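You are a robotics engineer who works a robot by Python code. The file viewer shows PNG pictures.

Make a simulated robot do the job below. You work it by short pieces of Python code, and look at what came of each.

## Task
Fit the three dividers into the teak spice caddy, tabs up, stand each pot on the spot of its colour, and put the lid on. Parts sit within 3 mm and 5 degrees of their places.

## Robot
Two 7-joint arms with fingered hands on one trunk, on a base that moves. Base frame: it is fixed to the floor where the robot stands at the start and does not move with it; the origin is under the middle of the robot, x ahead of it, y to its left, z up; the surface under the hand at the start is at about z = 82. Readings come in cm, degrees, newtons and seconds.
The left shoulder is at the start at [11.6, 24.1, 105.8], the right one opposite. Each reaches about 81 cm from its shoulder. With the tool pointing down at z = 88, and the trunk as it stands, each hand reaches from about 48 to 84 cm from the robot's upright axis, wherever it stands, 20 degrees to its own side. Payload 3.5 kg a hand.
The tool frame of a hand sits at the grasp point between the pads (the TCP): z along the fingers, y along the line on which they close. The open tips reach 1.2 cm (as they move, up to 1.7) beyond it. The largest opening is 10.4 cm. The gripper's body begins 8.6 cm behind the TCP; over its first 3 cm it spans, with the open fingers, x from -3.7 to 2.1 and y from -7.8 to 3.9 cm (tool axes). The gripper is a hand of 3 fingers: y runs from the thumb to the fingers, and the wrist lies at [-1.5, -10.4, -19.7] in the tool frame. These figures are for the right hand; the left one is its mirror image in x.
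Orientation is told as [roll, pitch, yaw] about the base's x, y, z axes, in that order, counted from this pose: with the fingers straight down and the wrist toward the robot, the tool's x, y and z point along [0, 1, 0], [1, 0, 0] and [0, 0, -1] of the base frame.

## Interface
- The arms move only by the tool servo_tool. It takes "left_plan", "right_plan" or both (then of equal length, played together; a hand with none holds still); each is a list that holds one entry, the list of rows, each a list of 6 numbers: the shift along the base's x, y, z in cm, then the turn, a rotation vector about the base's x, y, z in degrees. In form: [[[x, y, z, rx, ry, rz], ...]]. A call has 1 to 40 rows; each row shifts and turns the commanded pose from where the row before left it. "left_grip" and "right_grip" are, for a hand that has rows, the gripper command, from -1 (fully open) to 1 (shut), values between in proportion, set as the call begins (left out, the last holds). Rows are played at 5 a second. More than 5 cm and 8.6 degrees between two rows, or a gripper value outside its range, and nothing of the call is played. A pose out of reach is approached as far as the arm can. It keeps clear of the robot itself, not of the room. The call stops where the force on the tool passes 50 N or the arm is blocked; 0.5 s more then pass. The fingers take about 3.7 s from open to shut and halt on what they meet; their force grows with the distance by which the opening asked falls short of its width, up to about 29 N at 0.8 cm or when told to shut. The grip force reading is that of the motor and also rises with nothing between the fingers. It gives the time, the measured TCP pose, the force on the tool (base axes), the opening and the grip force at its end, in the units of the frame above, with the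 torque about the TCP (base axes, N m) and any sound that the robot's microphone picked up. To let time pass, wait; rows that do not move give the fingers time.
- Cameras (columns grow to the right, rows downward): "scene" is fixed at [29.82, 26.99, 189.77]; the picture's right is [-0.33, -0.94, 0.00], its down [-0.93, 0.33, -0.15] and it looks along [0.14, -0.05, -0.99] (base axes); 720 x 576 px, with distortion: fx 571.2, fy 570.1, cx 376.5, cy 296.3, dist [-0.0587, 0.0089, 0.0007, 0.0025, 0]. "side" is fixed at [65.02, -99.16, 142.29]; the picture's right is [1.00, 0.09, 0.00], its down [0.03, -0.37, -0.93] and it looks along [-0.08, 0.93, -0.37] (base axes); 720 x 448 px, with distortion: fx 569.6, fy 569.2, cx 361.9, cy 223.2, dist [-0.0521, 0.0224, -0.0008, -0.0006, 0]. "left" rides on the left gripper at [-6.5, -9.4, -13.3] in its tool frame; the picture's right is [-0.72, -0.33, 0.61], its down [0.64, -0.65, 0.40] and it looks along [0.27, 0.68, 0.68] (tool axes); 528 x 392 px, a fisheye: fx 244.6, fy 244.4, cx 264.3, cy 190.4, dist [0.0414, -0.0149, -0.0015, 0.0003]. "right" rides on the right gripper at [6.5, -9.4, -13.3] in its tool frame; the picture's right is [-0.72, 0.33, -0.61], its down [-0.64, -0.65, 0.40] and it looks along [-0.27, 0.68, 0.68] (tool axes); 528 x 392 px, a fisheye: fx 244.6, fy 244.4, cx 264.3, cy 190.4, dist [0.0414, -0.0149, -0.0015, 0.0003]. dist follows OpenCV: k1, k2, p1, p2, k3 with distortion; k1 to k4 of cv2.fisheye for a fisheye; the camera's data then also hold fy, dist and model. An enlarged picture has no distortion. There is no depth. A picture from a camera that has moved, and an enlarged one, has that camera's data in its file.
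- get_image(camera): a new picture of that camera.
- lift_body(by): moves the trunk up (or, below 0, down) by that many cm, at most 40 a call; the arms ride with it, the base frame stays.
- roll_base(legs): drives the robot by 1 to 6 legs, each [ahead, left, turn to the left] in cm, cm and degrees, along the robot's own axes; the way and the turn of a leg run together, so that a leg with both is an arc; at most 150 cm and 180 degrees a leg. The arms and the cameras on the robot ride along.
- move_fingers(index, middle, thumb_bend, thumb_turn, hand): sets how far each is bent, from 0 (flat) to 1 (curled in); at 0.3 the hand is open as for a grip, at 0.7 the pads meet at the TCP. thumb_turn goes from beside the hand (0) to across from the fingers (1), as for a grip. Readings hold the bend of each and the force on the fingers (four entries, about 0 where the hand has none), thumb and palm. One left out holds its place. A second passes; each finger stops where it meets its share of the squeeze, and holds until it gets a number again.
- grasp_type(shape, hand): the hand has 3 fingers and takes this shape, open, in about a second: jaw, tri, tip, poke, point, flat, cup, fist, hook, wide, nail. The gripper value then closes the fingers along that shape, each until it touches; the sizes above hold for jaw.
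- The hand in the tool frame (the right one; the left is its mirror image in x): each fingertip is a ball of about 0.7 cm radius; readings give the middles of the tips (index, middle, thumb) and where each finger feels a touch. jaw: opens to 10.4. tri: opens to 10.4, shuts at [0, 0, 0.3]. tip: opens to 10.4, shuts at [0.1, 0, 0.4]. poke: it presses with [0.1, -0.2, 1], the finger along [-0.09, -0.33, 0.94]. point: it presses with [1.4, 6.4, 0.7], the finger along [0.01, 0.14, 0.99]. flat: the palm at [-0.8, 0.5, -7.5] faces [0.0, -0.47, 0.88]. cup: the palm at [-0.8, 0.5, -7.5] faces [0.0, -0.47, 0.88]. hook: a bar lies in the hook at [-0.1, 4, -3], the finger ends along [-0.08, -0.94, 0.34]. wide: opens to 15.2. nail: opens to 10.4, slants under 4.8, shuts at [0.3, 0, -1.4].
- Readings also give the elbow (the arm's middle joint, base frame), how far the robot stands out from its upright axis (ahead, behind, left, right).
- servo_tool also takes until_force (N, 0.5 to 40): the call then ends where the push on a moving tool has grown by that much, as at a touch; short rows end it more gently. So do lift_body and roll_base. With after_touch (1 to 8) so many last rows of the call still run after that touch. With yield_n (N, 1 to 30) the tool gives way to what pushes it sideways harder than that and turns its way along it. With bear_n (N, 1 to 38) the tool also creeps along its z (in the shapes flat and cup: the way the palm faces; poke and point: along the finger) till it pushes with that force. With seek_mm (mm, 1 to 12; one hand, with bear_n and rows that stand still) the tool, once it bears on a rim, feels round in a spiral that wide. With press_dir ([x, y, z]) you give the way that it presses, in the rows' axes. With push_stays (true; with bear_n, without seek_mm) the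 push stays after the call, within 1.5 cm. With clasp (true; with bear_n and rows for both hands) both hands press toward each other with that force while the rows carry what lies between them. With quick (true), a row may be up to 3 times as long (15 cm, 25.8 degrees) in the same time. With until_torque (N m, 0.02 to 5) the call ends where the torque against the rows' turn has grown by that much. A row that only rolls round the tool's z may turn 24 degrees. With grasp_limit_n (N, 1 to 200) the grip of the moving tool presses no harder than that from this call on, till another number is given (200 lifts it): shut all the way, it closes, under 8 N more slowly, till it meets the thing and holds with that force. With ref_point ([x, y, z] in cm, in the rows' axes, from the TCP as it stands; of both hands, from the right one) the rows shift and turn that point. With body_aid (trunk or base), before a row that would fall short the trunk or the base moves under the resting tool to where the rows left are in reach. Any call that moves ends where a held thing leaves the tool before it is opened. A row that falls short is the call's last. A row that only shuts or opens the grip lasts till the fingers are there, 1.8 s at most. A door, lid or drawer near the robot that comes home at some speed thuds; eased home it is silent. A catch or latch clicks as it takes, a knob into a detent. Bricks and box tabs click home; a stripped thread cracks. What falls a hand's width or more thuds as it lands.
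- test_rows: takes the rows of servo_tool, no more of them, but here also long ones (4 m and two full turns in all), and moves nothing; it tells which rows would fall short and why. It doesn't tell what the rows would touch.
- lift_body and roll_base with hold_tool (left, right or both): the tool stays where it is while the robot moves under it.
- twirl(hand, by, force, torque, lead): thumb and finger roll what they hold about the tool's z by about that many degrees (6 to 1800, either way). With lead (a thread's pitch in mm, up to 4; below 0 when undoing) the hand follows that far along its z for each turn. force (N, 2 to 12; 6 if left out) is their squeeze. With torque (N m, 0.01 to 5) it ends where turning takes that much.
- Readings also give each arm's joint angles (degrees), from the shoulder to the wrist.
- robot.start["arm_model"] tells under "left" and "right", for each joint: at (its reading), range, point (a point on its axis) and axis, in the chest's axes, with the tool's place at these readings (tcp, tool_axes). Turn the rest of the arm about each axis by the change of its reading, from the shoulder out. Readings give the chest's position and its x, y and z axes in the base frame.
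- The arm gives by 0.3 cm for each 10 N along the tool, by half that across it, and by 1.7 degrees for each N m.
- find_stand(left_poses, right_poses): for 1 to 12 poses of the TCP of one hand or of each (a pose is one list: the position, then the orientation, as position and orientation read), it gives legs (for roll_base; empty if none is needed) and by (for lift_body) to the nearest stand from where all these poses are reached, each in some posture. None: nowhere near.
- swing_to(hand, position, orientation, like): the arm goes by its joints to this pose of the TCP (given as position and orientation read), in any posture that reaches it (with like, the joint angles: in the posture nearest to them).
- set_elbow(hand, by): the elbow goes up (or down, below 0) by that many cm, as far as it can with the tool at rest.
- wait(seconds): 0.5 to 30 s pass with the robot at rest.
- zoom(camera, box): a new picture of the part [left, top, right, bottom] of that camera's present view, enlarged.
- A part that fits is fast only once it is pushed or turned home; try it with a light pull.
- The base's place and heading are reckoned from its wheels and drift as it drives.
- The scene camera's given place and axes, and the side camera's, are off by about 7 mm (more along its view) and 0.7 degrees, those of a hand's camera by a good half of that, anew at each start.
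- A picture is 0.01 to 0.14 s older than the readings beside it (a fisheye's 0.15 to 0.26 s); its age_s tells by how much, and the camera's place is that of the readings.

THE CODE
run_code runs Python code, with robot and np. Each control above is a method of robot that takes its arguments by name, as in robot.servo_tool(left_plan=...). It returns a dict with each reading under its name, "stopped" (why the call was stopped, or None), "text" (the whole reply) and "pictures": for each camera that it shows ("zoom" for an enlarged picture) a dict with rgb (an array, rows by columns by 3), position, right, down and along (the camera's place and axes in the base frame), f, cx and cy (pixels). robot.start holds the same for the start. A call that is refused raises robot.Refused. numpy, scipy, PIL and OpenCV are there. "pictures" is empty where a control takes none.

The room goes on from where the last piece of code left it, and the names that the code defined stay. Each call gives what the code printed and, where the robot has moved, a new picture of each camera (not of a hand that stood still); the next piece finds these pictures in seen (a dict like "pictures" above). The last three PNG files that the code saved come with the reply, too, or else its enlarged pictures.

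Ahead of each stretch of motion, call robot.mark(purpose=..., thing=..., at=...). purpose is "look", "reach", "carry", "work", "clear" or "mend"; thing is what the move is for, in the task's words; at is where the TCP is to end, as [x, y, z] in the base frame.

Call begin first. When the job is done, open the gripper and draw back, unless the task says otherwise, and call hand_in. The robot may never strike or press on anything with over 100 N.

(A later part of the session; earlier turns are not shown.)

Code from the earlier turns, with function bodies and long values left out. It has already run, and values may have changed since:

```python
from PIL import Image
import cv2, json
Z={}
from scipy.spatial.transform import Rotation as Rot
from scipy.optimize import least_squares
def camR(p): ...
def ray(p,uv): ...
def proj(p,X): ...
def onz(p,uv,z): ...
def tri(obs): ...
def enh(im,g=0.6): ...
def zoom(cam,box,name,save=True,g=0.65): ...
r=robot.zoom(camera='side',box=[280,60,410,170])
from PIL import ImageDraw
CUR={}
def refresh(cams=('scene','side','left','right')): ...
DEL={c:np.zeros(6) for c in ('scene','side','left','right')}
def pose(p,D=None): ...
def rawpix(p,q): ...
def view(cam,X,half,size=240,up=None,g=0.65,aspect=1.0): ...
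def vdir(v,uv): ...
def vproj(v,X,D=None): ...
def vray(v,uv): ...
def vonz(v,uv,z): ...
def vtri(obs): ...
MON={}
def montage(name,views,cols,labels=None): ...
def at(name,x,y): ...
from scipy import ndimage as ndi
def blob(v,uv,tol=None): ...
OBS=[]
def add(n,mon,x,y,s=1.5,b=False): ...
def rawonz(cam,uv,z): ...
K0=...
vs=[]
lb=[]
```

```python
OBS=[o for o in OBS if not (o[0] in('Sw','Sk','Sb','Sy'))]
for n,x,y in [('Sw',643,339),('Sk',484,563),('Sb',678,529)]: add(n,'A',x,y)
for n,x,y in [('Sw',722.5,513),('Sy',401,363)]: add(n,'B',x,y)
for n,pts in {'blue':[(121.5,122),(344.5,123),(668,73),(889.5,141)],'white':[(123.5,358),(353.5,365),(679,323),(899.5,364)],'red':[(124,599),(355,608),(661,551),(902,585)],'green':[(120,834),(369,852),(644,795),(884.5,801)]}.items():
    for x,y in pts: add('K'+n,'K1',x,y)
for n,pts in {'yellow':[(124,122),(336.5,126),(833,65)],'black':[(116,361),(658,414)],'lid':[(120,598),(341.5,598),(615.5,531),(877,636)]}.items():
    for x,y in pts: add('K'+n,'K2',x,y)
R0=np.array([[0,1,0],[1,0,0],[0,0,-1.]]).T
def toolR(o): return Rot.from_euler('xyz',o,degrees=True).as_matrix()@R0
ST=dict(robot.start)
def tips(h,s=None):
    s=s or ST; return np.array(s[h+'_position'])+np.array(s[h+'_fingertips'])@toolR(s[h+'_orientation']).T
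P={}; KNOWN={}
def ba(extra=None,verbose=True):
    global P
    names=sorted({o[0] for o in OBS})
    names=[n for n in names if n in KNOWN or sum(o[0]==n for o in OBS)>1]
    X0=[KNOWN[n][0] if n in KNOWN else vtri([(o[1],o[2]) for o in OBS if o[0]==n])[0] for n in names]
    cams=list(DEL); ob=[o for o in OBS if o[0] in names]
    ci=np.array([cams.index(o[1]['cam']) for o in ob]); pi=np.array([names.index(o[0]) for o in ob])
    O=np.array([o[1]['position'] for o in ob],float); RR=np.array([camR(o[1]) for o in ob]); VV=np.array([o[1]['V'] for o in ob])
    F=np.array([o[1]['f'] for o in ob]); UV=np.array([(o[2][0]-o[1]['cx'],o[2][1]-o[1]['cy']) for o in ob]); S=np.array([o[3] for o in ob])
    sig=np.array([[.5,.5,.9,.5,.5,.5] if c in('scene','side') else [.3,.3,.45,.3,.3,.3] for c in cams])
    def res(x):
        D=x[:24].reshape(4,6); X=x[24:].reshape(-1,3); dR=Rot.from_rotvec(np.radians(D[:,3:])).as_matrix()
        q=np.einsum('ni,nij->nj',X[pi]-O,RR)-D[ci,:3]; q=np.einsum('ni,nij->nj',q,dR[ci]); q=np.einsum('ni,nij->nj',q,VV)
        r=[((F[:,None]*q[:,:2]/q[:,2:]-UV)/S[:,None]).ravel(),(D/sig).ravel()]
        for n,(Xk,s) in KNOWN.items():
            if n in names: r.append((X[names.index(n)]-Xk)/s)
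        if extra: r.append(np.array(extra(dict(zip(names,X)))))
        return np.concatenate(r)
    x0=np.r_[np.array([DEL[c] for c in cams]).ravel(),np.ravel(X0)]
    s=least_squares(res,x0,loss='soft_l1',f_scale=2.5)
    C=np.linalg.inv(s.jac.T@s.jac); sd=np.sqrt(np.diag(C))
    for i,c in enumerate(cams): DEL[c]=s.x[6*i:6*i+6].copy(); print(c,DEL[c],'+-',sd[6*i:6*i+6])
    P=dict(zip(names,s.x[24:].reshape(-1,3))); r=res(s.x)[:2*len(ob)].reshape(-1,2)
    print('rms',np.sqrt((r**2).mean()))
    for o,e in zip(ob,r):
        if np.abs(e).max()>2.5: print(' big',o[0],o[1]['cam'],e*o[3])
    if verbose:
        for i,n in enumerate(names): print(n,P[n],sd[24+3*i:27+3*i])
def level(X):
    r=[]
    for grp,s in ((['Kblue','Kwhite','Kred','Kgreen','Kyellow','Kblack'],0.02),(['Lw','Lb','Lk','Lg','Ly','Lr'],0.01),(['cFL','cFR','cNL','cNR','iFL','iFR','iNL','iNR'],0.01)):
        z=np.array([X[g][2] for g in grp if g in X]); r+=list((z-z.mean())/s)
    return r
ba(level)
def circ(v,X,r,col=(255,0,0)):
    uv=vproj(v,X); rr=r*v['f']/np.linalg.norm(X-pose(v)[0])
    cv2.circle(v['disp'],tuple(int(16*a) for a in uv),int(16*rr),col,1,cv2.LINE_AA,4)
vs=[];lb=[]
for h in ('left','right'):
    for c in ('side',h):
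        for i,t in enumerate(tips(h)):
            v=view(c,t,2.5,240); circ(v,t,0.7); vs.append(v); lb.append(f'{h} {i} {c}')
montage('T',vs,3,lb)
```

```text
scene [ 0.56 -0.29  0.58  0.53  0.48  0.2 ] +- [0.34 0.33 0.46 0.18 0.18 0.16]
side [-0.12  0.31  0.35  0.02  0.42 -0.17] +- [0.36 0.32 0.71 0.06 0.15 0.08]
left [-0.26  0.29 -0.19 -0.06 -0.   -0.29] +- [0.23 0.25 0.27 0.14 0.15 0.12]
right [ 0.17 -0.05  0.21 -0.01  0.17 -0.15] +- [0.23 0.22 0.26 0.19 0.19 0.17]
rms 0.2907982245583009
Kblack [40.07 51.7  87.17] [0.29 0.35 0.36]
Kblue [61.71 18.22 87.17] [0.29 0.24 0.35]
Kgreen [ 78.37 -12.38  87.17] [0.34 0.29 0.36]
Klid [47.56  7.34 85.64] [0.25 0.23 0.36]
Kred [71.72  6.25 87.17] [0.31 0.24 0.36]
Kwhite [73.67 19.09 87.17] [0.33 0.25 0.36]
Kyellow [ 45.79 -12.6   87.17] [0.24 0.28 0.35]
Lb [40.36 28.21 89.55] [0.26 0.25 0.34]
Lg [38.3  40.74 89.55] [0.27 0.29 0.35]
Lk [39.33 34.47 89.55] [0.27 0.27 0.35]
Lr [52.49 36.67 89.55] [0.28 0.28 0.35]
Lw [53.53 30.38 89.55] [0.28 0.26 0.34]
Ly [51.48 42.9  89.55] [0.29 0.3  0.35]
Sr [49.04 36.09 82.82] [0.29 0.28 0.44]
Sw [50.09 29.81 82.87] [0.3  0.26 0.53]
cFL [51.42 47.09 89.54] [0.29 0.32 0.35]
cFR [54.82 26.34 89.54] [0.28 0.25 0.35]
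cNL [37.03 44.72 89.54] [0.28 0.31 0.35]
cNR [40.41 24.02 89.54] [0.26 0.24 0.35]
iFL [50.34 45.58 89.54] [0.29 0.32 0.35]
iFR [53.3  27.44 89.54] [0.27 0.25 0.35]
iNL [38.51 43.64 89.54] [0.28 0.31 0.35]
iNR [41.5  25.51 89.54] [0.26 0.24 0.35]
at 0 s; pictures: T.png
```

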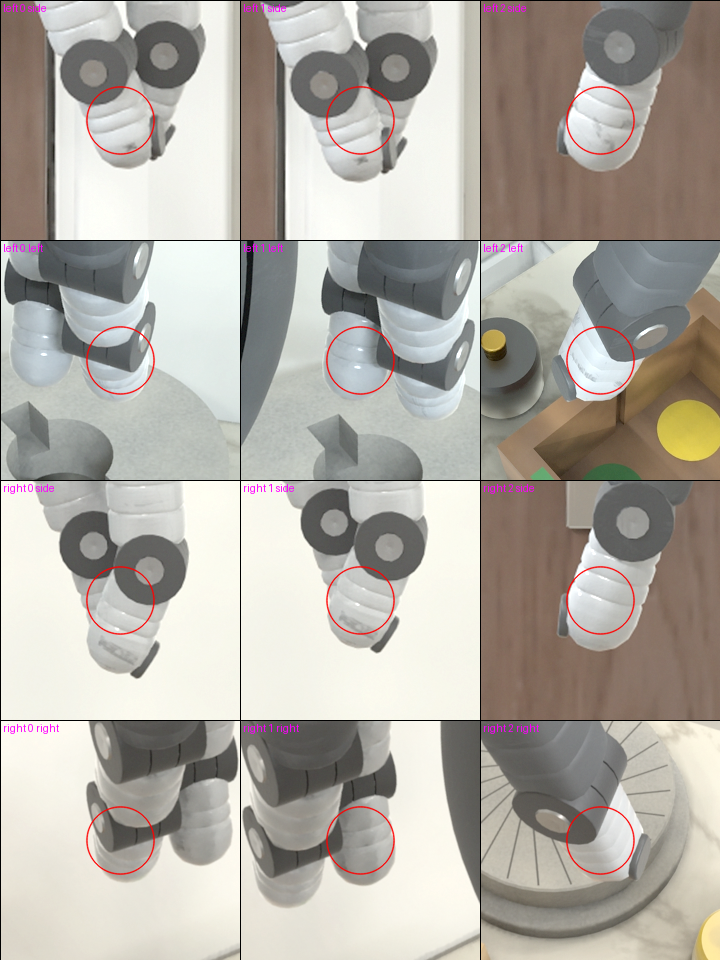

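```python
for h in ('left','right'):
    for i,t in enumerate(tips(h)): KNOWN[f't0{h}{i}']=(t,np.array([0.07,0.07,0.15]))
for n,x,y in [('t0left0',125,138),('t0left2',601,138),('t0left1',357,367),('t0left0',428,387),('t0right1',359,616),('t0right2',599,617),('t0right1',363,853),('t0right0',289,875)]: add(n,'T',x,y,3)
ba(level)
vs=[view('scene',[60.5,23.5,85],12,520,up=[0,1,0],aspect=.55),view('side',[60.5,23.5,85],12,520,aspect=.55),view('left',[60.5,23.5,85],12,520,up=[0,1,0.3],aspect=.55),view('right',[60.5,23.5,85],12,520,aspect=.55)]
vs=[view('scene',[60.5,23.5,85],11,1000,up=[0,1,0],aspect=.33),view('side',[60.5,23.5,84.5],11,1000,aspect=.33),view('right',[60.5,23.5,84.5],11,1000,up=[0,1,0.3],aspect=.33)]
montage('LD',vs,1)
vs=[view('scene',[61.5,1.8,85],8,800,aspect=.6),view('right',[61.5,1.8,85],8,800,up=[1,0,0],aspect=.6)]
montage('SD',vs,1)
vs=[view('scene',[47.5,7.3,83],13,520,aspect=.8),view('right',[47.5,7.3,83],14,520,up=[1,0,0],aspect=.8),view('side',[47.5,7.3,83],10,520,aspect=.8),view('left',[61.5,1.8,84],7,520,aspect=.8)]
montage('LID',vs,2)
```

```text
scene [ 0.65 -0.29  0.57  0.58  0.47  0.1 ] +- [0.3  0.29 0.24 0.16 0.17 0.11]
side [ 0.07 -0.06  0.63  0.02  0.31 -0.21] +- [0.21 0.14 0.4  0.05 0.1  0.06]
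left [-0.32  0.11 -0.41 -0.08 -0.1  -0.36] +- [0.09 0.08 0.09 0.11 0.13 0.09]
right [ 0.3  -0.24  0.03 -0.01  0.18 -0.27] +- [0.1  0.09 0.1  0.14 0.16 0.11]
rms 0.2870168429341745
Kblack [40.03 51.5  87.6 ] [0.08 0.13 0.12]
Kblue [61.64 18.19 87.6 ] [0.07 0.08 0.12]
Kgreen [ 78.3  -12.27  87.6 ] [0.12 0.14 0.12]
Klid [47.58  7.34 86.07] [0.06 0.08 0.12]
Kred [71.65  6.29 87.61] [0.09 0.1  0.12]
Kwhite [73.56 19.08 87.61] [0.1  0.08 0.12]
Kyellow [ 45.84 -12.54  87.6 ] [0.08 0.13 0.12]
Lb [40.35 28.11 89.98] [0.06 0.07 0.11]
Lg [38.28 40.58 89.98] [0.07 0.09 0.11]
Lk [39.32 34.34 89.98] [0.06 0.08 0.11]
Lr [52.43 36.55 89.97] [0.06 0.08 0.11]
Lw [53.48 30.29 89.98] [0.06 0.07 0.11]
Ly [51.41 42.76 89.98] [0.07 0.09 0.11]
Sr [48.99 35.97 83.29] [0.09 0.09 0.26]
Sw [50.05 29.72 83.33] [0.13 0.08 0.39]
cFL [51.34 46.93 89.96] [0.08 0.11 0.11]
cFR [54.77 26.27 89.96] [0.06 0.08 0.11]
cNL [37.01 44.54 89.97] [0.08 0.11 0.11]
cNR [40.41 23.94 89.96] [0.06 0.07 0.11]
iFL [50.27 45.42 89.97] [0.08 0.11 0.11]
iFR [53.25 27.36 89.97] [0.07 0.07 0.11]
iNL [38.49 43.46 89.97] [0.07 0.11 0.11]
iNR [41.49 25.42 89.97] [0.06 0.07 0.11]
t0left0 [ 49.56  35.67 110.6 ] [0.05 0.06 0.08]
t0left1 [ 49.55  37.31 110.58] [0.07 0.06 0.1 ]
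t0left2 [ 37.82  36.29 110.66] [0.06 0.07 0.09]
t0right0 [ 60.98   0.62 116.97] [0.07 0.06 0.11]
t0right1 [ 61.03  -1.14 116.89] [0.06 0.06 0.08]
t0right2 [ 49.22   0.02 117.06] [0.06 0.07 0.09]
at 0 s; pictures: LD.png, SD.png, LID.png
```

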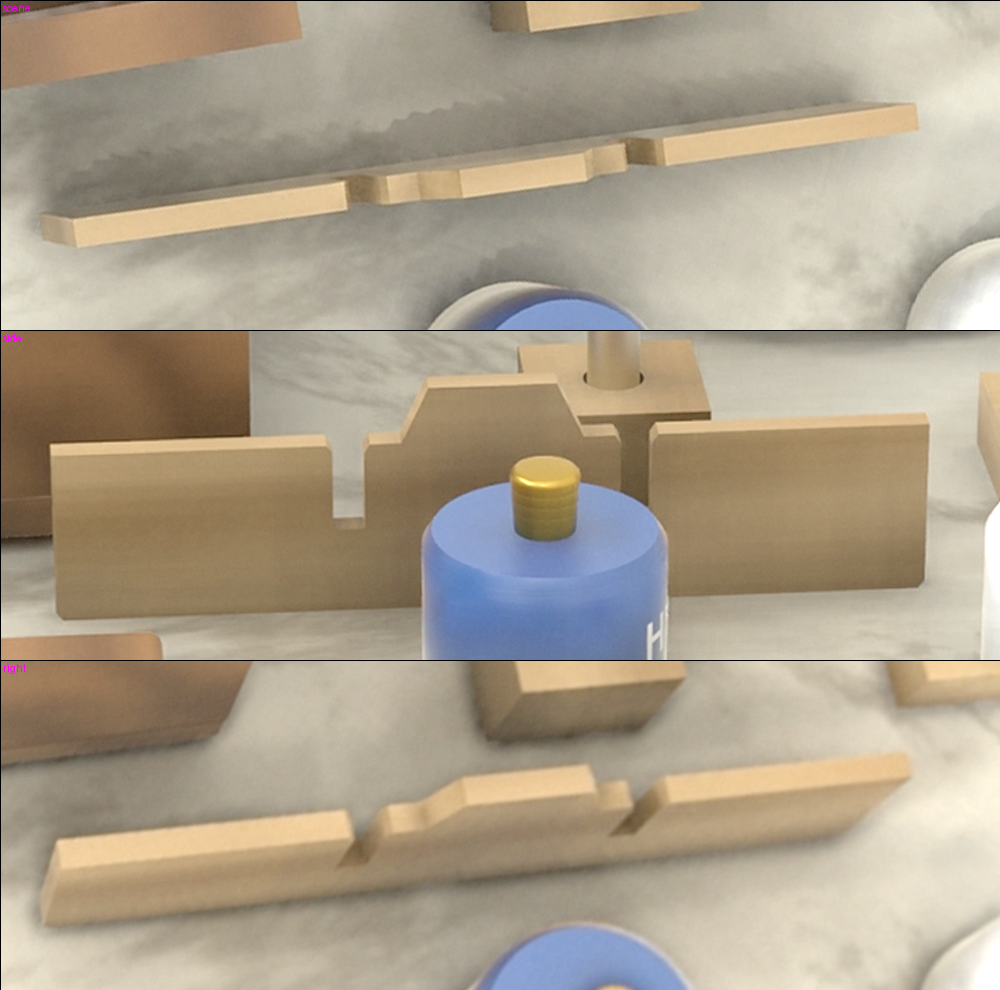

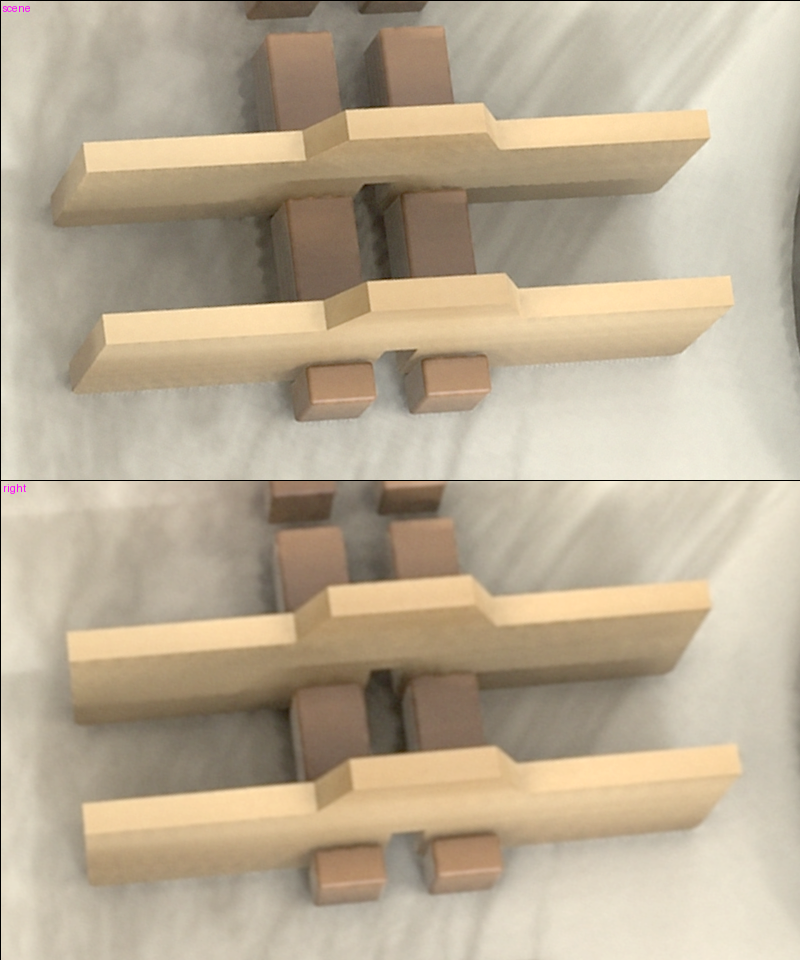

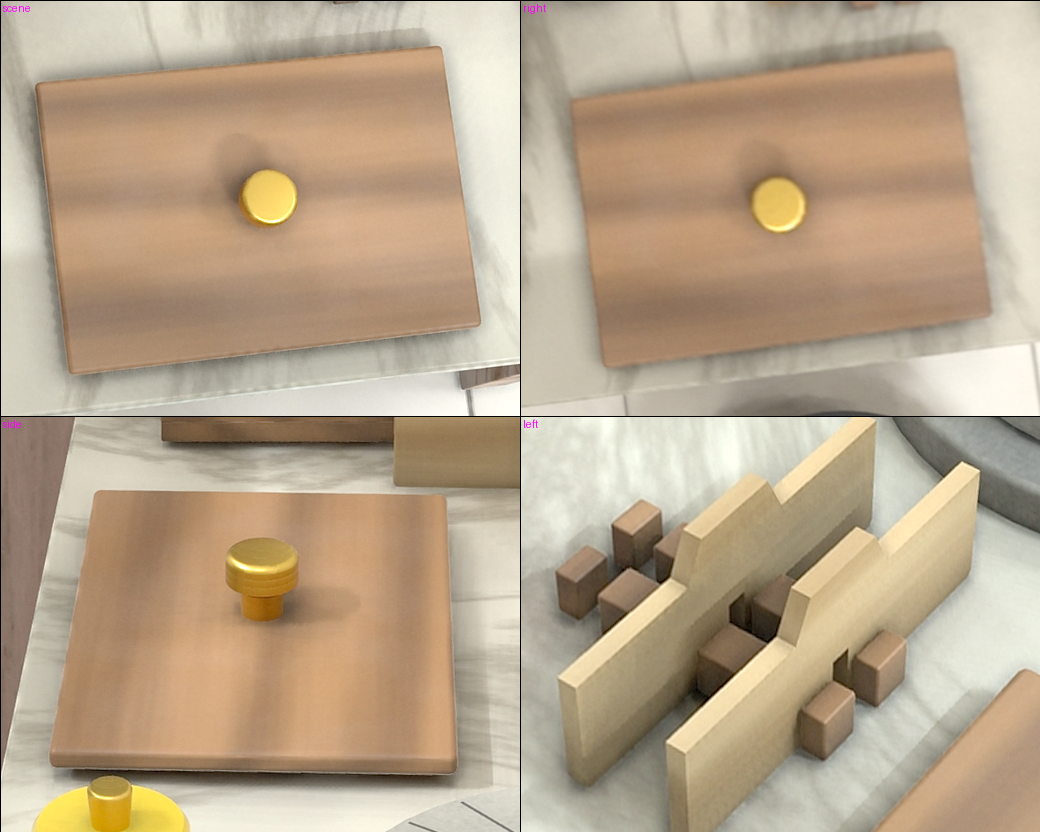

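```python
for n,pts in {'Lnp':[(75,219),(51,444),(57,841)],'Lnm':[(78,247),(51,456),(59,869)],'Lfp':[(915,103),(926,414),(906,753)],'Lfm':[(918,129),(929,425),(911,777)],
 'LTnp':[(460,169),(427,377),(463,778)],'LTnm':[(463,197),(429,388),(467,805)],'LTfp':[(585,152),(555,373),(589,765)],'LTfm':[(589,180),(557,384),(593,791)]}.items():
    for x,y in pts: add(n,'LD',x,y,2)
for n,pts in {'S1lf':[(103,315),(83,803)],'S1ln':[(105,344),(85,834)],'S1rf':[(730,276),(738,745)],'S1rn':[(733,305),(742,773)],
 'S2lf':[(84,143),(67,632)],'S2ln':[(86,172),(69,661)],'S2rf':[(707,111),(708,580)],'S2rn':[(710,139),(711,608)]}.items():
    for x,y in pts: add(n,'SD',x,y,2)
for n,x,y in [('S1lf',667,742),('S1ln',685,754),('S1rf',963,463),('S1rn',980,471),('S2lf',559,677),('S2ln',576,688)]: add(n,'LID',x,y,1.5)
for n,pts in {'dFL':[(36,84),(571,100),(447,495)],'dFR':[(442,45),(953,47),(457,760)],'dNR':[(481,324),(992,316),(50,754)],'dNL':[(70,373),(605,367),(95,490)]}.items():
    for x,y in pts: add(n,'LID',x,y,2)
ba(level,False)
def hd(v): return np.degrees(np.arctan2(v[1],v[0]))
for n in P:
    if n[0] in 'dS' or n[:2] in('Ln','Lf','LT'): print(n,P[n])
a=(P['Lnp']+P['Lnm'])/2;b=(P['Lfp']+P['Lfm'])/2
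print('long c',(a+b)/2,'len',np.linalg.norm(b-a),'hd',hd(b-a),'thick',np.linalg.norm(P['Lnp']-P['Lnm']),np.linalg.norm(P['Lfp']-P['Lfm']),'tab',sum(P[k] for k in('LTnp','LTnm','LTfp','LTfm'))/4)
def onplane(mon,x,y,X0,n):
    o,d=vray(*at(mon,x,y)); return o+d*((X0-o)@n)/(d@n)
u=(b-a)/np.linalg.norm(b-a); n=np.cross([0,0,1],u); c=(P['Lnm']+P['Lfm'])/2
for x,y in [(62,619),(56,612),(917,586),(332,529),(365,529),(325,447),(370,445),(620,445),(650,443),(402,443),(584,436),(429,388),(557,384)]:
    X=onplane('LD',x,y,c,n); print((x,y),round((X-c)@u,2),round(X[2],2))
for s in('S1','S2'):
    a=(P[s+'rf']+P[s+'rn'])/2;b=(P[s+'lf']+P[s+'ln'])/2; print(s,(a+b)/2,np.linalg.norm(b-a),hd(b-a)-90,np.linalg.norm(P[s+'rf']-P[s+'rn']))
print('lid',sum(P['d'+k] for k in('FL','FR','NL','NR'))/4,hd(P['dFL']-P['dFR'])-90,hd(P['dNL']-P['dNR'])-90,hd(P['dFL']-P['dNL']),hd(P['dFR']-P['dNR']),np.linalg.norm(P['dFL']-P['dFR']),np.linalg.norm(P['dFL']-P['dNL']))
def caddy():
    global CC,CY,CR
    CC=sum(P[p+k] for p in 'ci' for k in('FL','FR','NL','NR'))/8
    Lc=sum(P['L'+k] for k in 'wbkgyr')/6
    ang=[hd(P[a]-P[b])-90 for a,b in(('cFL','cFR'),('cNL','cNR'),('iFL','iFR'),('iNL','iNR'),('Ly','Lw'),('Lg','Lb'))]+[hd(P[a]-P[b]) for a,b in (('Lw','Lb'),('Lr','Lk'),('Ly','Lg'))]
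    CY=np.mean(ang); CR=Rot.from_euler('z',CY,degrees=True).as_matrix(); print('caddy',CC,Lc,CY,np.round(ang,2))
caddy()
for n in P:
    if n[0] in 'ci' or n in('Sr','Sw','Lw','Lb'): print(n,(P[n]-CC)@CR)
for mon,x,y in [('B',519,230),('B',538,237),('B',703,309),('B',723,317),('B',824,570),('B',841,579),('B',833,598),('B',325,583),('B',345,593),('B',525,683),('B',546,693),('A',505,215),('A',526,212),('A',761,369),('A',765,391),('A',579,630),('A',600,626),('C',413,125),('C',441,125)]:
    print(mon,x,y,(vonz(*at(mon,x,y),CC[2])-CC)@CR)
for x,y in [(92,801),(92,763)]: print(onplane('C',x,y,P['cNR'],CR[:,1]))
print('floor',onplane('C',300,398,P['iNL'],CR[:,1]))
for mon,x,y in [('A',452,374),('A',643,339),('A',484,563),('A',678,529),('B',401,363),('B',557.3,437)]: print((vonz(*at(mon,x,y),83.0)-CC)@CR)
```

```text
scene [ 0.54 -0.3   0.53  0.57  0.55  0.11] +- [0.26 0.27 0.23 0.15 0.15 0.11]
side [ 0.07 -0.06  0.54  0.01  0.31 -0.21] +- [0.21 0.14 0.37 0.05 0.1  0.06]
left [-0.31  0.11 -0.43 -0.06 -0.1  -0.36] +- [0.09 0.08 0.09 0.11 0.12 0.09]
right [ 0.29 -0.28  0.07 -0.08  0.22 -0.25] +- [0.1  0.08 0.09 0.13 0.15 0.09]
rms 0.3088459200827523
LTfm [61.77 23.21 87.32]
LTfp [61.72 23.81 87.31]
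LTnm [58.98 22.86 87.32]
LTnp [58.92 23.46 87.32]
Lfm [69.91 24.24 85.99]
Lfp [69.86 24.82 85.99]
Lnm [50.8  21.83 86.03]
Lnp [50.75 22.42 86.05]
S1lf [59.27  7.95 86.04]
S1ln [58.68  7.9  86.02]
S1rf [60.89 -4.83 85.98]
S1rn [60.29 -4.87 86.03]
S2lf [62.72  8.4  86.08]
S2ln [62.13  8.34 86.08]
S2rf [64.26 -4.32 86.26]
S2rn [63.67 -4.36 86.25]
Sr [48.97 35.95 83.33]
Sw [50.03 29.7  83.35]
dFL [53.37 18.56 83.42]
dFR [56.14 -2.08 83.34]
dNL [39.04 16.66 83.43]
dNR [41.79 -3.98 83.3 ]
long c [60.33 23.33 86.02] len 19.25754548274135 hd 7.166755379369923 thick 0.5944893711863165 0.5827742771074147 tab [60.35 23.34 87.32]
(62, 619) -9.5 82.07
(56, 612) -9.62 82.25
(917, 586) 9.48 82.06
(332, 529) -3.53 84.02
(365, 529) -2.8 83.99
(325, 447) -3.66 86.0
(370, 445) -2.68 86.01
(620, 445) 2.8 85.79
(650, 443) 3.46 85.81
(402, 443) -1.98 86.03
(584, 436) 2.01 86.04
(429, 388) -1.39 87.32
(557, 384) 1.41 87.31
S1 [59.78  1.54 86.02] 12.877918019921738 7.219820754848769 0.6053200936705572
S2 [63.2   2.02 86.17] 12.802534879631542 6.909606591851116 0.5934683640171664
lid [47.58  7.29 83.38] 7.648872112753764 7.5703944219740436 7.564194120167943 7.533606226125585 20.827071442093313 14.451591799798283
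caddy [45.87 35.41 89.95] [45.87 35.43 89.97] 9.427244190301025 [9.41 9.37 9.37 9.44 9.42 9.43 9.43 9.55 9.42]
Lb [-6.65 -6.3   0.01]
Lw [ 6.66 -6.3   0.01]
Sr [ 3.14  0.03 -6.62]
Sw [ 3.17 -6.31 -6.6 ]
cFL [ 7.28 10.47 -0.  ]
cFR [  7.27 -10.48  -0.  ]
cNL [-7.26 10.45  0.  ]
cNR [ -7.28 -10.43  -0.  ]
iFL [5.97 9.15 0.  ]
iFR [ 5.95 -9.16  0.  ]
iNL [-5.97  9.15 -0.  ]
iNR [-5.97 -9.15 -0.  ]
B 519 230 [6.45 3.55 0.  ]
B 538 237 [6.49 2.89 0.  ]
B 703 309 [ 6.51 -2.78  0.  ]
B 723 317 [ 6.53 -3.45  0.  ]
B 824 570 [ 0.34 -9.13  0.  ]
B 841 579 [ 0.31 -9.66  0.  ]
B 833 598 [-0.32 -9.65  0.  ]
B 325 583 [-6.48  3.5   0.  ]
B 345 593 [-6.48  2.85  0.  ]
B 525 683 [-6.47 -2.84  0.  ]
B 546 693 [-6.46 -3.48  0.  ]
A 505 215 [ 6.48 -2.83  0.  ]
A 526 212 [ 6.45 -3.48  0.  ]
A 761 369 [ 0.34 -9.65  0.  ]
A 765 391 [-0.34 -9.64  0.  ]
A 579 630 [-6.49 -2.87  0.  ]
A 600 626 [-6.48 -3.51  0.  ]
C 413 125 [-0.31  9.65  0.  ]
C 441 125 [0.33 9.64 0.  ]
[40.43 23.93 82.43]
[40.45 23.93 83.29]
floor [41.49 43.96 83.4 ]
[ 3.23  0.01 -6.95]
[ 3.24 -6.31 -6.95]
[-3.07  0.02 -6.95]
[-3.09 -6.32 -6.95]
[ 3.32  6.42 -6.95]
[ 3.27  0.06 -6.95]
at 0 s; pictures: none, as the robot has not moved
```

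```python
AM=robot.start['arm_model']
def fk(h,q):
    m=AM[h]; R=np.eye(3); t=np.zeros(3); pts=[]
    for i in range(7):
        p=np.array(m['point'][i]); a=np.array(m['axis'][i]); a=a/np.linalg.norm(a); pts.append(R@p+t)
        Ri=cv2.Rodrigues(a*np.radians(q[i]-m['at'][i]))[0]
        t=t+R@(p-Ri@p); R=R@Ri
    return R@np.array(m['tcp'])+t, R@np.array(m['tool_axes']).T, np.array(pts)
def chest(s=None,base=(0,0,0)):
    s=s or ST; Rz=Rot.from_euler('z',base[2],degrees=True).as_matrix()
    return Rz@np.array(s['chest position'])+[base[0],base[1],0], Rz@np.array(s['chest axes']).T
def ik(h,pos,ori,base=(0,0,0),q0=None,w=0.002):
    c,Rc=chest(None,base); pt=Rc.T@(np.array(pos)-c); Rt=Rc.T@toolR(ori); rg=np.array(AM[h]['range'])
    q0=np.clip(np.array(q0 if q0 is not None else ST[h+'_joint angles'],float),rg[:,0]+1,rg[:,1]-1); mid=rg.mean(1); hw=(rg[:,1]-rg[:,0])/2
    def f(q):
        p,R,_=fk(h,q); return np.r_[p-pt,20*cv2.Rodrigues(R@Rt.T)[0].ravel(),w*0.1*(q-q0),0.2*((q-mid)/hw)**6]
    s=least_squares(f,q0,bounds=(rg[:,0],rg[:,1]),max_nfev=60)
    e=np.linalg.norm(f(s.x)[:6]); pts=fk(h,s.x)[2]@Rc.T+c
    return s.x,e,np.min(np.minimum(s.x-rg[:,0],rg[:,1]-s.x)),pts
SPOT={k:CC+CR@np.array([a*3.16,b*6.33,0]) for k,(a,b) in dict(white=(1,-1),red=(1,0),yellow=(1,1),blue=(-1,-1),black=(-1,0),green=(-1,1)).items()}
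print(SPOT)
def poses(sg):
    L=[('Lg',[60.33,23.33,87],7.17+90*sg),('Lp',[45.87,35.42,95],9.43),('Lp2',[45.87,35.42,88.3],9.43),('S1g',[59.8,1.5,87],7.2),('S2g',[63.2,2,87],7.2),('Sp',[45.35,38.5,96],9.43+90*sg),('Sp2',[45.35,38.5,88.5],9.43+90*sg),('Sp3',[46.4,32.3,96],9.43+90*sg)]
    return L
for h,sg,base in [('left',-1,(0,0,0)),('right',1,(3,18,7)),('right',1,(3,24,7))]:
    print(h,base)
    L=poses(sg)+[(k,list(P['K'+k][:2])+[87.3],(10 if sg>0 else -30) if k!='black' else (70 if sg>0 else 20)) for k in SPOT]+[('lid',[47.6,7.3,85.7],30*sg),('lidp',[45.9,35.4,94],30*sg)]+[(k+'_p',list(SPOT[k][:2])+[89],9.43+45*sg) for k in SPOT]
    for n,p,y in L:
        q,e,m,pts=ik(h,p,[0,0,y],base); print(f'{n:9s} err {e:.2f} margin {m:.0f}',np.round(q),'elbow',np.round(pts[3]))
```

```text
{'white': array([50.03, 29.68, 89.95]), 'red': array([48.99, 35.92, 89.95]), 'yellow': array([47.95, 42.17, 89.95]), 'blue': array([43.79, 28.64, 89.95]), 'black': array([42.76, 34.89, 89.95]), 'green': array([41.72, 41.13, 89.95])}
left (0, 0, 0)
Lg        err 0.00 margin 36 [ 94.  45. -69.  74. 109. -79. -57.] elbow [ 35.  44. 102.]
Lp        err 0.00 margin 9 [112.  87. -75. 135.  74. -84.  57.] elbow [ 16.  54. 107.]
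Lp2       err 0.00 margin 6 [ 81.  89. -60. 138.  62. -75.  62.] elbow [ 15.  54. 106.]
S1g       err 0.00 margin 33 [114.  14. -99.  94.  61. -82.  92.] elbow [ 41.  28. 110.]
S2g       err 0.00 margin 34 [111.  13. -96.  86.  59. -81.  84.] elbow [ 42.  28. 108.]
Sp        err 0.00 margin 25 [113.  81. -80.  97. 126. -90. -60.] elbow [ 19.  53. 107.]
Sp2       err 0.00 margin 33 [ 74.  83. -51. 100. 121. -82. -65.] elbow [ 18.  54. 104.]
Sp3       err 0.00 margin 30 [105.  76. -70. 103. 123. -85. -49.] elbow [ 22.  53. 107.]
white     err 0.00 margin 46 [ 92.  25. -57.  57.  67. -69.  -5.] elbow [ 40.  35. 101.]
red       err 0.00 margin 39 [102.  16. -80.  61.  73. -60.  16.] elbow [ 41.  30. 104.]
yellow    err 0.00 margin 24 [113.   1. -94. 106.  59. -76.  81.] elbow [ 42.  22. 109.]
blue      err 0.00 margin 42 [ 85.  44. -59. 100.  65. -73.  20.] elbow [34. 43. 99.]
black     err 0.00 margin 17 [ 93. 115. -79. 127.  71. -56.  40.] elbow [  2.  53. 109.]
green     err 5.30 margin 1 [104. -22. -81.  11.  76. -43.   6.] elbow [ 39.  10. 105.]
lid       err 0.00 margin 13 [103.  41. -88. 131.  56. -73.  64.] elbow [ 36.  42. 105.]
lidp      err 0.00 margin 20 [ 61.  93. -30. 124.  99. -64.   3.] elbow [ 13.  54. 108.]
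white_p   err 0.00 margin 23 [ 70.  76. -45. 121.  85. -67.   7.] elbow [ 20.  53. 102.]
red_p     err 0.00 margin 28 [ 43.  84. -18. 116.  94. -64.  -7.] elbow [ 16.  54. 103.]
yellow_p  err 0.00 margin 35 [ 58.  95. -40. 109. 108. -57. -24.] elbow [ 13.  54. 108.]
blue_p    err 0.00 margin 9 [ 80.  89. -58. 135.  87. -59.  13.] elbow [ 15.  54. 106.]
black_p   err 0.00 margin 14 [ 86.  99. -66. 130.  98. -55.  -5.] elbow [ 10.  54. 108.]
green_p   err 0.00 margin 22 [ 76. 107. -61. 122. 112. -51. -25.] elbow [  7.  54. 110.]
right (3, 18, 7)
Lg        err 0.00 margin 39 [ 92.  20. -66.  77.  95. -76. -38.] elbow [ 47.  -9. 100.]
Lp        err 0.00 margin 15 [134.  -8. -96.  99.  81. -86. 106.] elbow [ 43.   6. 120.]
Lp2       err 0.00 margin 14 [124.  -9. -99. 102.  70. -87. 111.] elbow [ 44.   6. 115.]
S1g       err 0.00 margin 20 [106.  60. -89. 124.  57. -76.  68.] elbow [ 38. -27. 106.]
S2g       err 0.00 margin 28 [102.  56. -84. 116.  57. -75.  63.] elbow [ 40. -25. 105.]
Sp        err 0.00 margin 24 [109.   1. -75.  86.  97. -68.  -7.] elbow [ 47.   1. 108.]
Sp2       err 0.00 margin 25 [101.   2. -81.  89.  90. -62.  -7.] elbow [ 47.   1. 104.]
Sp3       err 0.00 margin 35 [106.  12. -71.  97.  97. -72.  -7.] elbow [ 48.  -4. 107.]
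white     err 0.00 margin 30 [ 87.  11. -54.  72.  34. -85.  41.] elbow [47. -5. 98.]
red       err 0.00 margin 37 [ 91.  38. -66.  91.  52. -78.  45.] elbow [ 44. -18. 101.]
yellow    err 1.28 margin 0 [ 49. 117. -42. 144.  73. -40.  48.] elbow [ 16. -33. 117.]
blue      err 0.00 margin 36 [111.  28. -94. 107.  57. -79.  80.] elbow [ 47. -13. 108.]
black     err 0.27 margin 0 [108. -23. -90.  75.  69. -59.  41.] elbow [ 42.  13. 107.]
green     err 0.00 margin 43 [ 84.  44. -44.  65.  57. -72.   7.] elbow [ 42. -21.  99.]
lid       err 0.75 margin 0 [ 93.  60. -77. 144.  57. -78.  62.] elbow [ 38. -27. 103.]
lidp      err 0.00 margin 23 [127.  -0. -93. 106.  73. -78.  88.] elbow [ 45.   2. 117.]
white_p   err 0.00 margin 32 [104.  18. -83. 112.  64. -71.  50.] elbow [ 48.  -7. 106.]
red_p     err 0.00 margin 29 [105.   6. -84. 102.  62. -71.  52.] elbow [ 48.  -1. 106.]
yellow_p  err 0.00 margin 17 [110.  -6. -89.  89.  65. -67.  54.] elbow [ 46.   5. 108.]
blue_p    err 0.00 margin 19 [110.  18. -88. 125.  63. -72.  65.] elbow [ 48.  -7. 108.]
black_p   err 0.00 margin 28 [108.   5. -86. 114.  60. -76.  65.] elbow [ 48.  -1. 107.]
green_p   err 0.00 margin 17 [113.  -6. -90. 102.  63. -71.  67.] elbow [ 46.   5. 109.]
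right (3, 24, 7)
Lg        err 0.00 margin 40 [ 93.  30. -69.  84. 101. -75. -41.] elbow [ 46.  -8. 101.]
Lp        err 0.00 margin 26 [136.   3. -97. 113.  81. -85. 109.] elbow [ 43.   6. 121.]
Lp2       err 0.00 margin 24 [ 128.    1. -103.  116.   71.  -84.  115.] elbow [ 45.   7. 117.]
S1g       err 0.00 margin 20 [ 91.  70. -72. 124.  59. -75.  56.] elbow [ 34. -24. 104.]
S2g       err 0.00 margin 28 [ 88.  64. -67. 116.  58. -76.  51.] elbow [ 36. -22. 102.]
Sp        err 0.00 margin 35 [106.  12. -72.  99.  96. -71.  -5.] elbow [ 48.   2. 107.]
Sp2       err 0.00 margin 35 [ 94.  12. -72. 102.  85. -70.  -6.] elbow [ 47.   2. 100.]
Sp3       err 0.00 margin 38 [105.  23. -71. 106. 101. -72.  -8.] elbow [ 47.  -4. 107.]
white     err 0.00 margin 36 [ 93.  25. -67.  80.  48. -79.  46.] elbow [ 47.  -6. 101.]
red       err 0.00 margin 32 [ 79.  42. -47.  93.  49. -83.  33.] elbow [ 42. -14.  97.]
yellow    err 0.01 margin 4 [100. 116. -83. 140.  77. -55.  26.] elbow [ 11. -28. 107.]
blue      err 0.00 margin 30 [111.  39. -94. 114.  58. -77.  76.] elbow [ 44. -12. 108.]
black     err 0.00 margin 11 [108. -12. -89.  92.  66. -63.  47.] elbow [ 45.  14. 107.]
green     err 0.00 margin 43 [ 84.  46. -40.  58.  60. -72.  -4.] elbow [ 41. -16. 100.]
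lid       err 1.15 margin 0 [ 60.  69. -40. 144.  63. -79.  43.] elbow [ 31. -25.  99.]
lidp      err 0.00 margin 26 [128.  11. -93. 118.  72. -78.  89.] elbow [ 46.   2. 117.]
white_p   err 0.00 margin 23 [104.  30. -82. 121.  66. -70.  47.] elbow [ 46.  -7. 105.]
red_p     err 0.00 margin 30 [104.  17. -82. 114.  63. -73.  51.] elbow [ 48.  -1. 105.]
yellow_p  err 0.00 margin 29 [109.   6. -88. 103.  64. -69.  56.] elbow [ 48.   5. 108.]
blue_p    err 0.00 margin 10 [110.  30. -88. 134.  64. -71.  62.] elbow [ 46.  -8. 108.]
black_p   err 0.00 margin 18 [111.  17. -88. 126.  62. -73.  67.] elbow [ 48.  -1. 109.]
green_p   err 0.00 margin 27 [113.   4. -90. 115.  62. -72.  70.] elbow [ 47.   6. 110.]
at 0 s; pictures: none, as the robot has not moved
```

```python
for base in [(2.5,20,0),(2.5,23,0)]:
    print(base)
    L=poses(1)+[(k,list(P['K'+k][:2])+[87.3],y) for k,y in dict(white=20,red=20,yellow=50,blue=50,green=10,black=80).items()]+[('lid',[47.6,7.3,85.7],60),('lidp',[45.9,35.4,94],60)]+[(k+'_p',list(SPOT[k][:2])+[89],y) for k,y in dict(white=54,red=99,yellow=54,blue=54,green=54,black=99).items()]
    for n,p,y in L:
        q,e,m,pts=ik('right',p,[0,0,y],base); print(f'{n:9s} err {e:.2f} margin {m:.0f}',np.round(q),'elbow',np.round(pts[3]))
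ps=[list(map(float,p))+[0,0,float(y)] for n,p,y in L if n in('Lg','Lp','Lp2','S1g','Sp','white','green','yellow','lid','lidp','yellow_p','green_p')]
print(robot.find_stand(right_poses=ps)['text'])
vs=[view('side',[65,30,87],12,700,aspect=.6),view('scene',[64,27,87],14,700,aspect=.6,up=[0,1,0])]
montage('O',vs,1)
```

```text
(2.5, 20, 0)
Lg        err 0.00 margin 34 [ 97.  11. -72.  65. 102. -74. -46.] elbow [ 44.  -7. 102.]
Lp        err 0.00 margin 11 [132. -12. -93.  96.  78. -85. 100.] elbow [ 40.   5. 119.]
Lp2       err 0.00 margin 10 [120. -13. -96.  98.  66. -87. 104.] elbow [ 42.   5. 113.]
S1g       err 0.00 margin 28 [100.  50. -81. 116.  57. -76.  61.] elbow [ 36. -25. 104.]
S2g       err 0.00 margin 36 [ 93.  45. -72. 107.  54. -79.  54.] elbow [ 37. -23. 102.]
Sp        err 0.00 margin 18 [115.  -5. -82.  79. 107. -63. -15.] elbow [ 44.   1. 111.]
Sp2       err 0.00 margin 19 [105.  -4. -84.  83.  97. -59. -15.] elbow [ 44.   1. 106.]
Sp3       err 0.00 margin 29 [109.   6. -75.  90. 103. -69. -15.] elbow [ 44.  -4. 108.]
white     err 0.00 margin 26 [ 89.   3. -53.  59.  40. -76.  24.] elbow [44. -3. 99.]
red       err 0.00 margin 36 [ 84.  24. -50.  79.  49. -79.  20.] elbow [ 41. -14.  97.]
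yellow    err 0.00 margin 18 [ 92.  93. -74. 126. 104. -56. -21.] elbow [ 15. -34. 106.]
blue      err 0.00 margin 38 [ 85.  21. -59.  93.  63. -77.  12.] elbow [ 42. -13.  97.]
green     err 0.00 margin 45 [ 91.  29. -45.  48.  55. -70.  -2.] elbow [ 41. -17. 101.]
black     err 1.86 margin 0 [107. -23. -90.  75.  77. -51.  23.] elbow [ 41.  10. 106.]
lid       err 0.00 margin 13 [ 80.  55. -62. 131.  76. -68.  12.] elbow [ 32. -27.  99.]
lidp      err 0.00 margin 24 [109.   1. -78. 101.  71. -73.  42.] elbow [ 44.  -2. 108.]
white_p   err 0.00 margin 35 [102.  12. -81. 106.  65. -70.  43.] elbow [ 44.  -7. 105.]
red_p     err 0.00 margin 22 [103.  -1. -81.  79.  98. -64. -22.] elbow [ 44.  -1. 105.]
yellow_p  err 0.00 margin 11 [111. -12. -89.  84.  68. -64.  48.] elbow [ 43.   5. 108.]
blue_p    err 0.00 margin 24 [109.  13. -87. 120.  64. -70.  58.] elbow [ 44.  -8. 108.]
green_p   err 0.00 margin 12 [112. -11. -90.  98.  64. -68.  62.] elbow [ 43.   5. 109.]
black_p   err 0.00 margin 26 [103.   3. -82.  96.  92. -61.  -7.] elbow [ 44.  -3. 105.]
(2.5, 23, 0)
Lg        err 0.00 margin 37 [ 94.  15. -68.  69.  99. -78. -46.] elbow [ 44.  -6. 101.]
Lp        err 0.00 margin 17 [133.  -6. -94. 103.  79. -84. 102.] elbow [ 41.   5. 119.]
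Lp2       err 0.00 margin 15 [123.  -8. -98. 105.  68. -85. 107.] elbow [ 42.   6. 114.]
S1g       err 0.00 margin 28 [ 90.  54. -70. 116.  56. -79.  54.] elbow [ 34. -24. 102.]
S2g       err 0.00 margin 36 [ 93.  49. -72. 108.  56. -76.  50.] elbow [ 36. -22. 102.]
Sp        err 0.00 margin 24 [112.   1. -79.  86. 104. -66. -14.] elbow [ 44.   1. 110.]
Sp2       err 0.00 margin 24 [ 98.   1. -77.  89.  90. -67. -13.] elbow [ 44.   1. 103.]
Sp3       err 0.00 margin 33 [106.  10. -72.  95. 101. -73. -15.] elbow [ 44.  -4. 107.]
white     err 0.00 margin 28 [ 86.   5. -46.  64.  37. -79.  20.] elbow [43. -2. 97.]
red       err 0.00 margin 36 [ 82.  27. -47.  80.  50. -79.  17.] elbow [ 41. -13.  97.]
yellow    err 0.00 margin 22 [ 84.  96. -68. 122. 109. -56. -29.] elbow [ 14. -31. 107.]
blue      err 0.00 margin 37 [ 82.  25. -55.  96.  64. -78.   9.] elbow [ 41. -12.  96.]
green     err 0.00 margin 41 [ 92.  31. -45.  43.  58. -68.  -8.] elbow [ 41. -15. 101.]
black     err 0.01 margin 1 [108. -22. -90.  76.  79. -55.  23.] elbow [ 41.  13. 107.]
lid       err 0.00 margin 13 [ 77.  60. -58. 131.  80. -67.   6.] elbow [ 30. -26.  99.]
lidp      err 0.00 margin 30 [112.   7. -81. 107.  74. -69.  44.] elbow [ 44.  -2. 110.]
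white_p   err 0.00 margin 33 [101.  17. -80. 111.  65. -71.  41.] elbow [ 44.  -7. 104.]
red_p     err 0.00 margin 28 [101.   5. -79.  85.  97. -65. -21.] elbow [ 44.  -1. 104.]
yellow_p  err 0.00 margin 17 [110.  -6. -89.  92.  67. -65.  49.] elbow [ 44.   5. 108.]
blue_p    err 0.00 margin 19 [108.  19. -86. 125.  64. -70.  56.] elbow [ 44.  -8. 107.]
green_p   err 0.00 margin 18 [112.  -5. -90. 105.  64. -69.  63.] elbow [ 44.   5. 109.]
black_p   err 0.00 margin 31 [ 99.   8. -77. 102.  90. -66.  -7.] elbow [ 44.  -2. 103.]
legs: [[7.5, 22.5, 0.0]]
by: 0.0
at 0 s; pictures: scene, side, O.png
```

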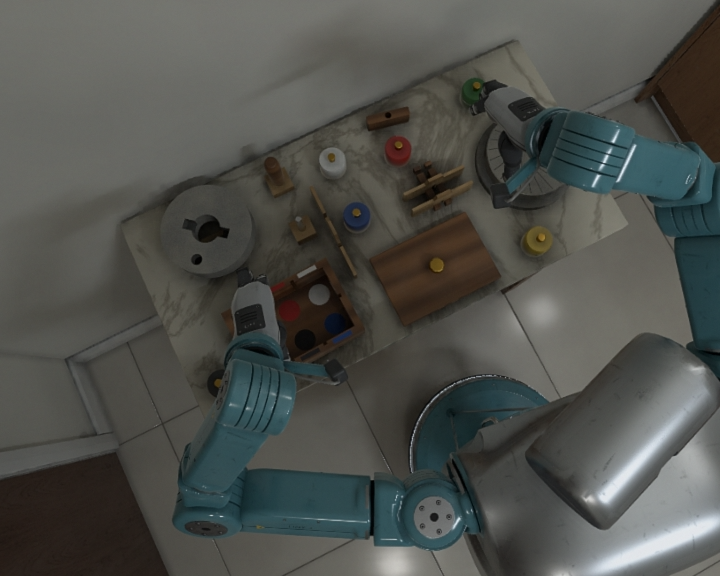

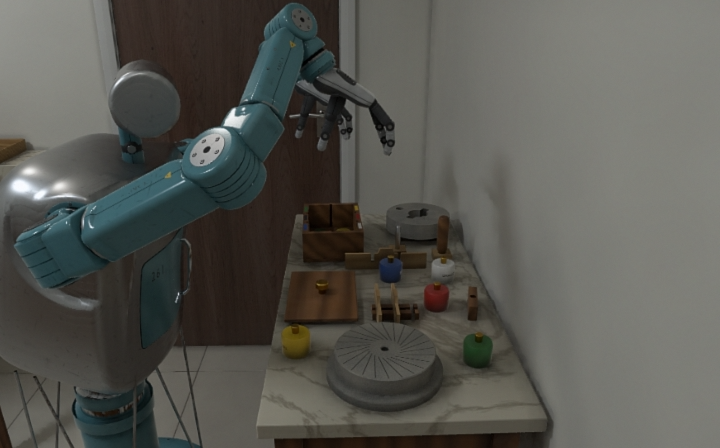

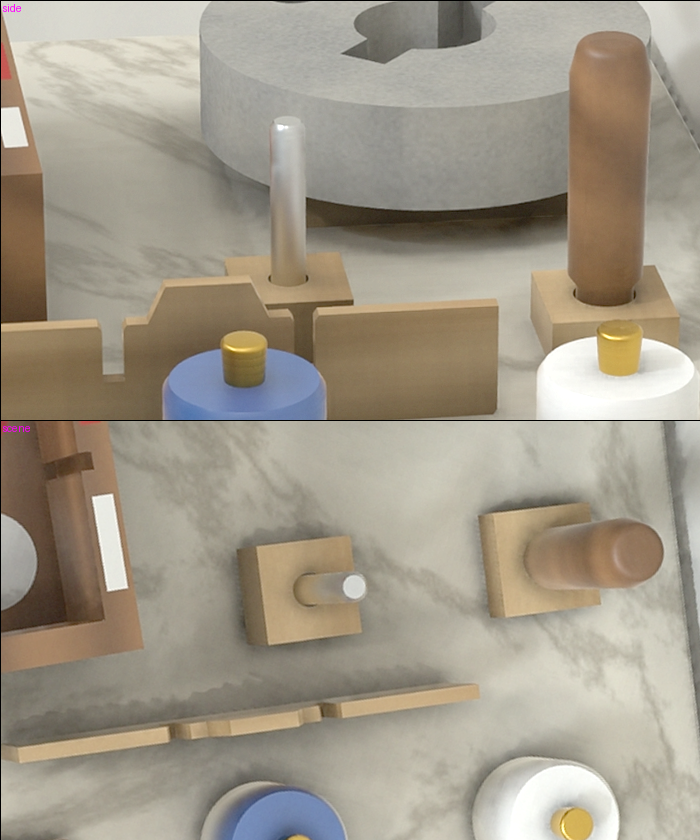

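```python
print('peg',vtri([at('O',288,122),at('O',354,586)]),'handle',vtri([at('O',610,45),at('O',633,550)]))
robot.mark(purpose='reach',thing='long divider',at=[60.3,23.3,87.0])
r=robot.roll_base(legs=[[4.0,23.0,0.0]]); ST.update(r); print(r['text'])
```

```text
peg (array([62.91, 28.67, 90.79]), array([0.01, 0.01])) handle (array([73.72, 30.11, 92.98]), array([0.06, 0.06]))
time_s: 2.0
left_position: [47.75, 59.23, 110.93]
left_orientation: [0.0, 0.0, -0.2]
left_wrist_force: [-0.1, 0.6, 0.9]
left_wrist_torque: [-0.02, 0.01, -0.02]
left_finger_gap: 10.36
left_finger_force: 0.1
left_shape: jaw
left_bend: [0.3, 0.3, 0.3, 0.97]
left_finger forces: [0.1, 0.0, 0.1, 0.0, 0.0, 0.0]
left_fingertips: [[-0.65, 5.83, 0.26], [1.03, 5.83, 0.37], [0.0, -5.88, 0.2]]
left_joint angles: [107.4, 69.8, -33.9, 116.0, 89.1, -115.2, 40.2]
left_elbow: [27.74, 74.69, 108.64]
right_position: [59.03, 23.03, 117.28]
right_orientation: [0.0, 0.0, -0.2]
right_wrist_force: [0.2, -0.4, -0.2]
right_wrist_torque: [-0.02, 0.02, 0.0]
right_finger_gap: 10.34
right_finger_force: 0.0
right_shape: jaw
right_bend: [0.3, 0.3, 0.3, 0.97]
right_finger forces: [0.0, 0.0, 0.0, 0.1, 0.1, 0.0]
right_fingertips: [[0.67, 5.86, 0.35], [-1.15, 5.92, 0.41], [0.03, -5.91, 0.21]]
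right_joint angles: [129.0, 1.1, -56.3, 70.2, 63.6, -115.2, 59.0]
right_elbow: [42.27, 0.72, 119.27]
trunk travel left (down, up): [-15.7, 59.7]
robot x, y, heading: [3.6, 23.18, -0.1]
stands out: [62.7, 24.0, 59.2, 30.6]
chest position: [13.56, 23.18, 106.32]
chest axes: [[0.9629, -0.0038, -0.2697], [0.0039, 1.0, -0.0002], [0.2697, -0.0009, 0.9629]]
at 2 s; pictures: scene, right, left, side
```

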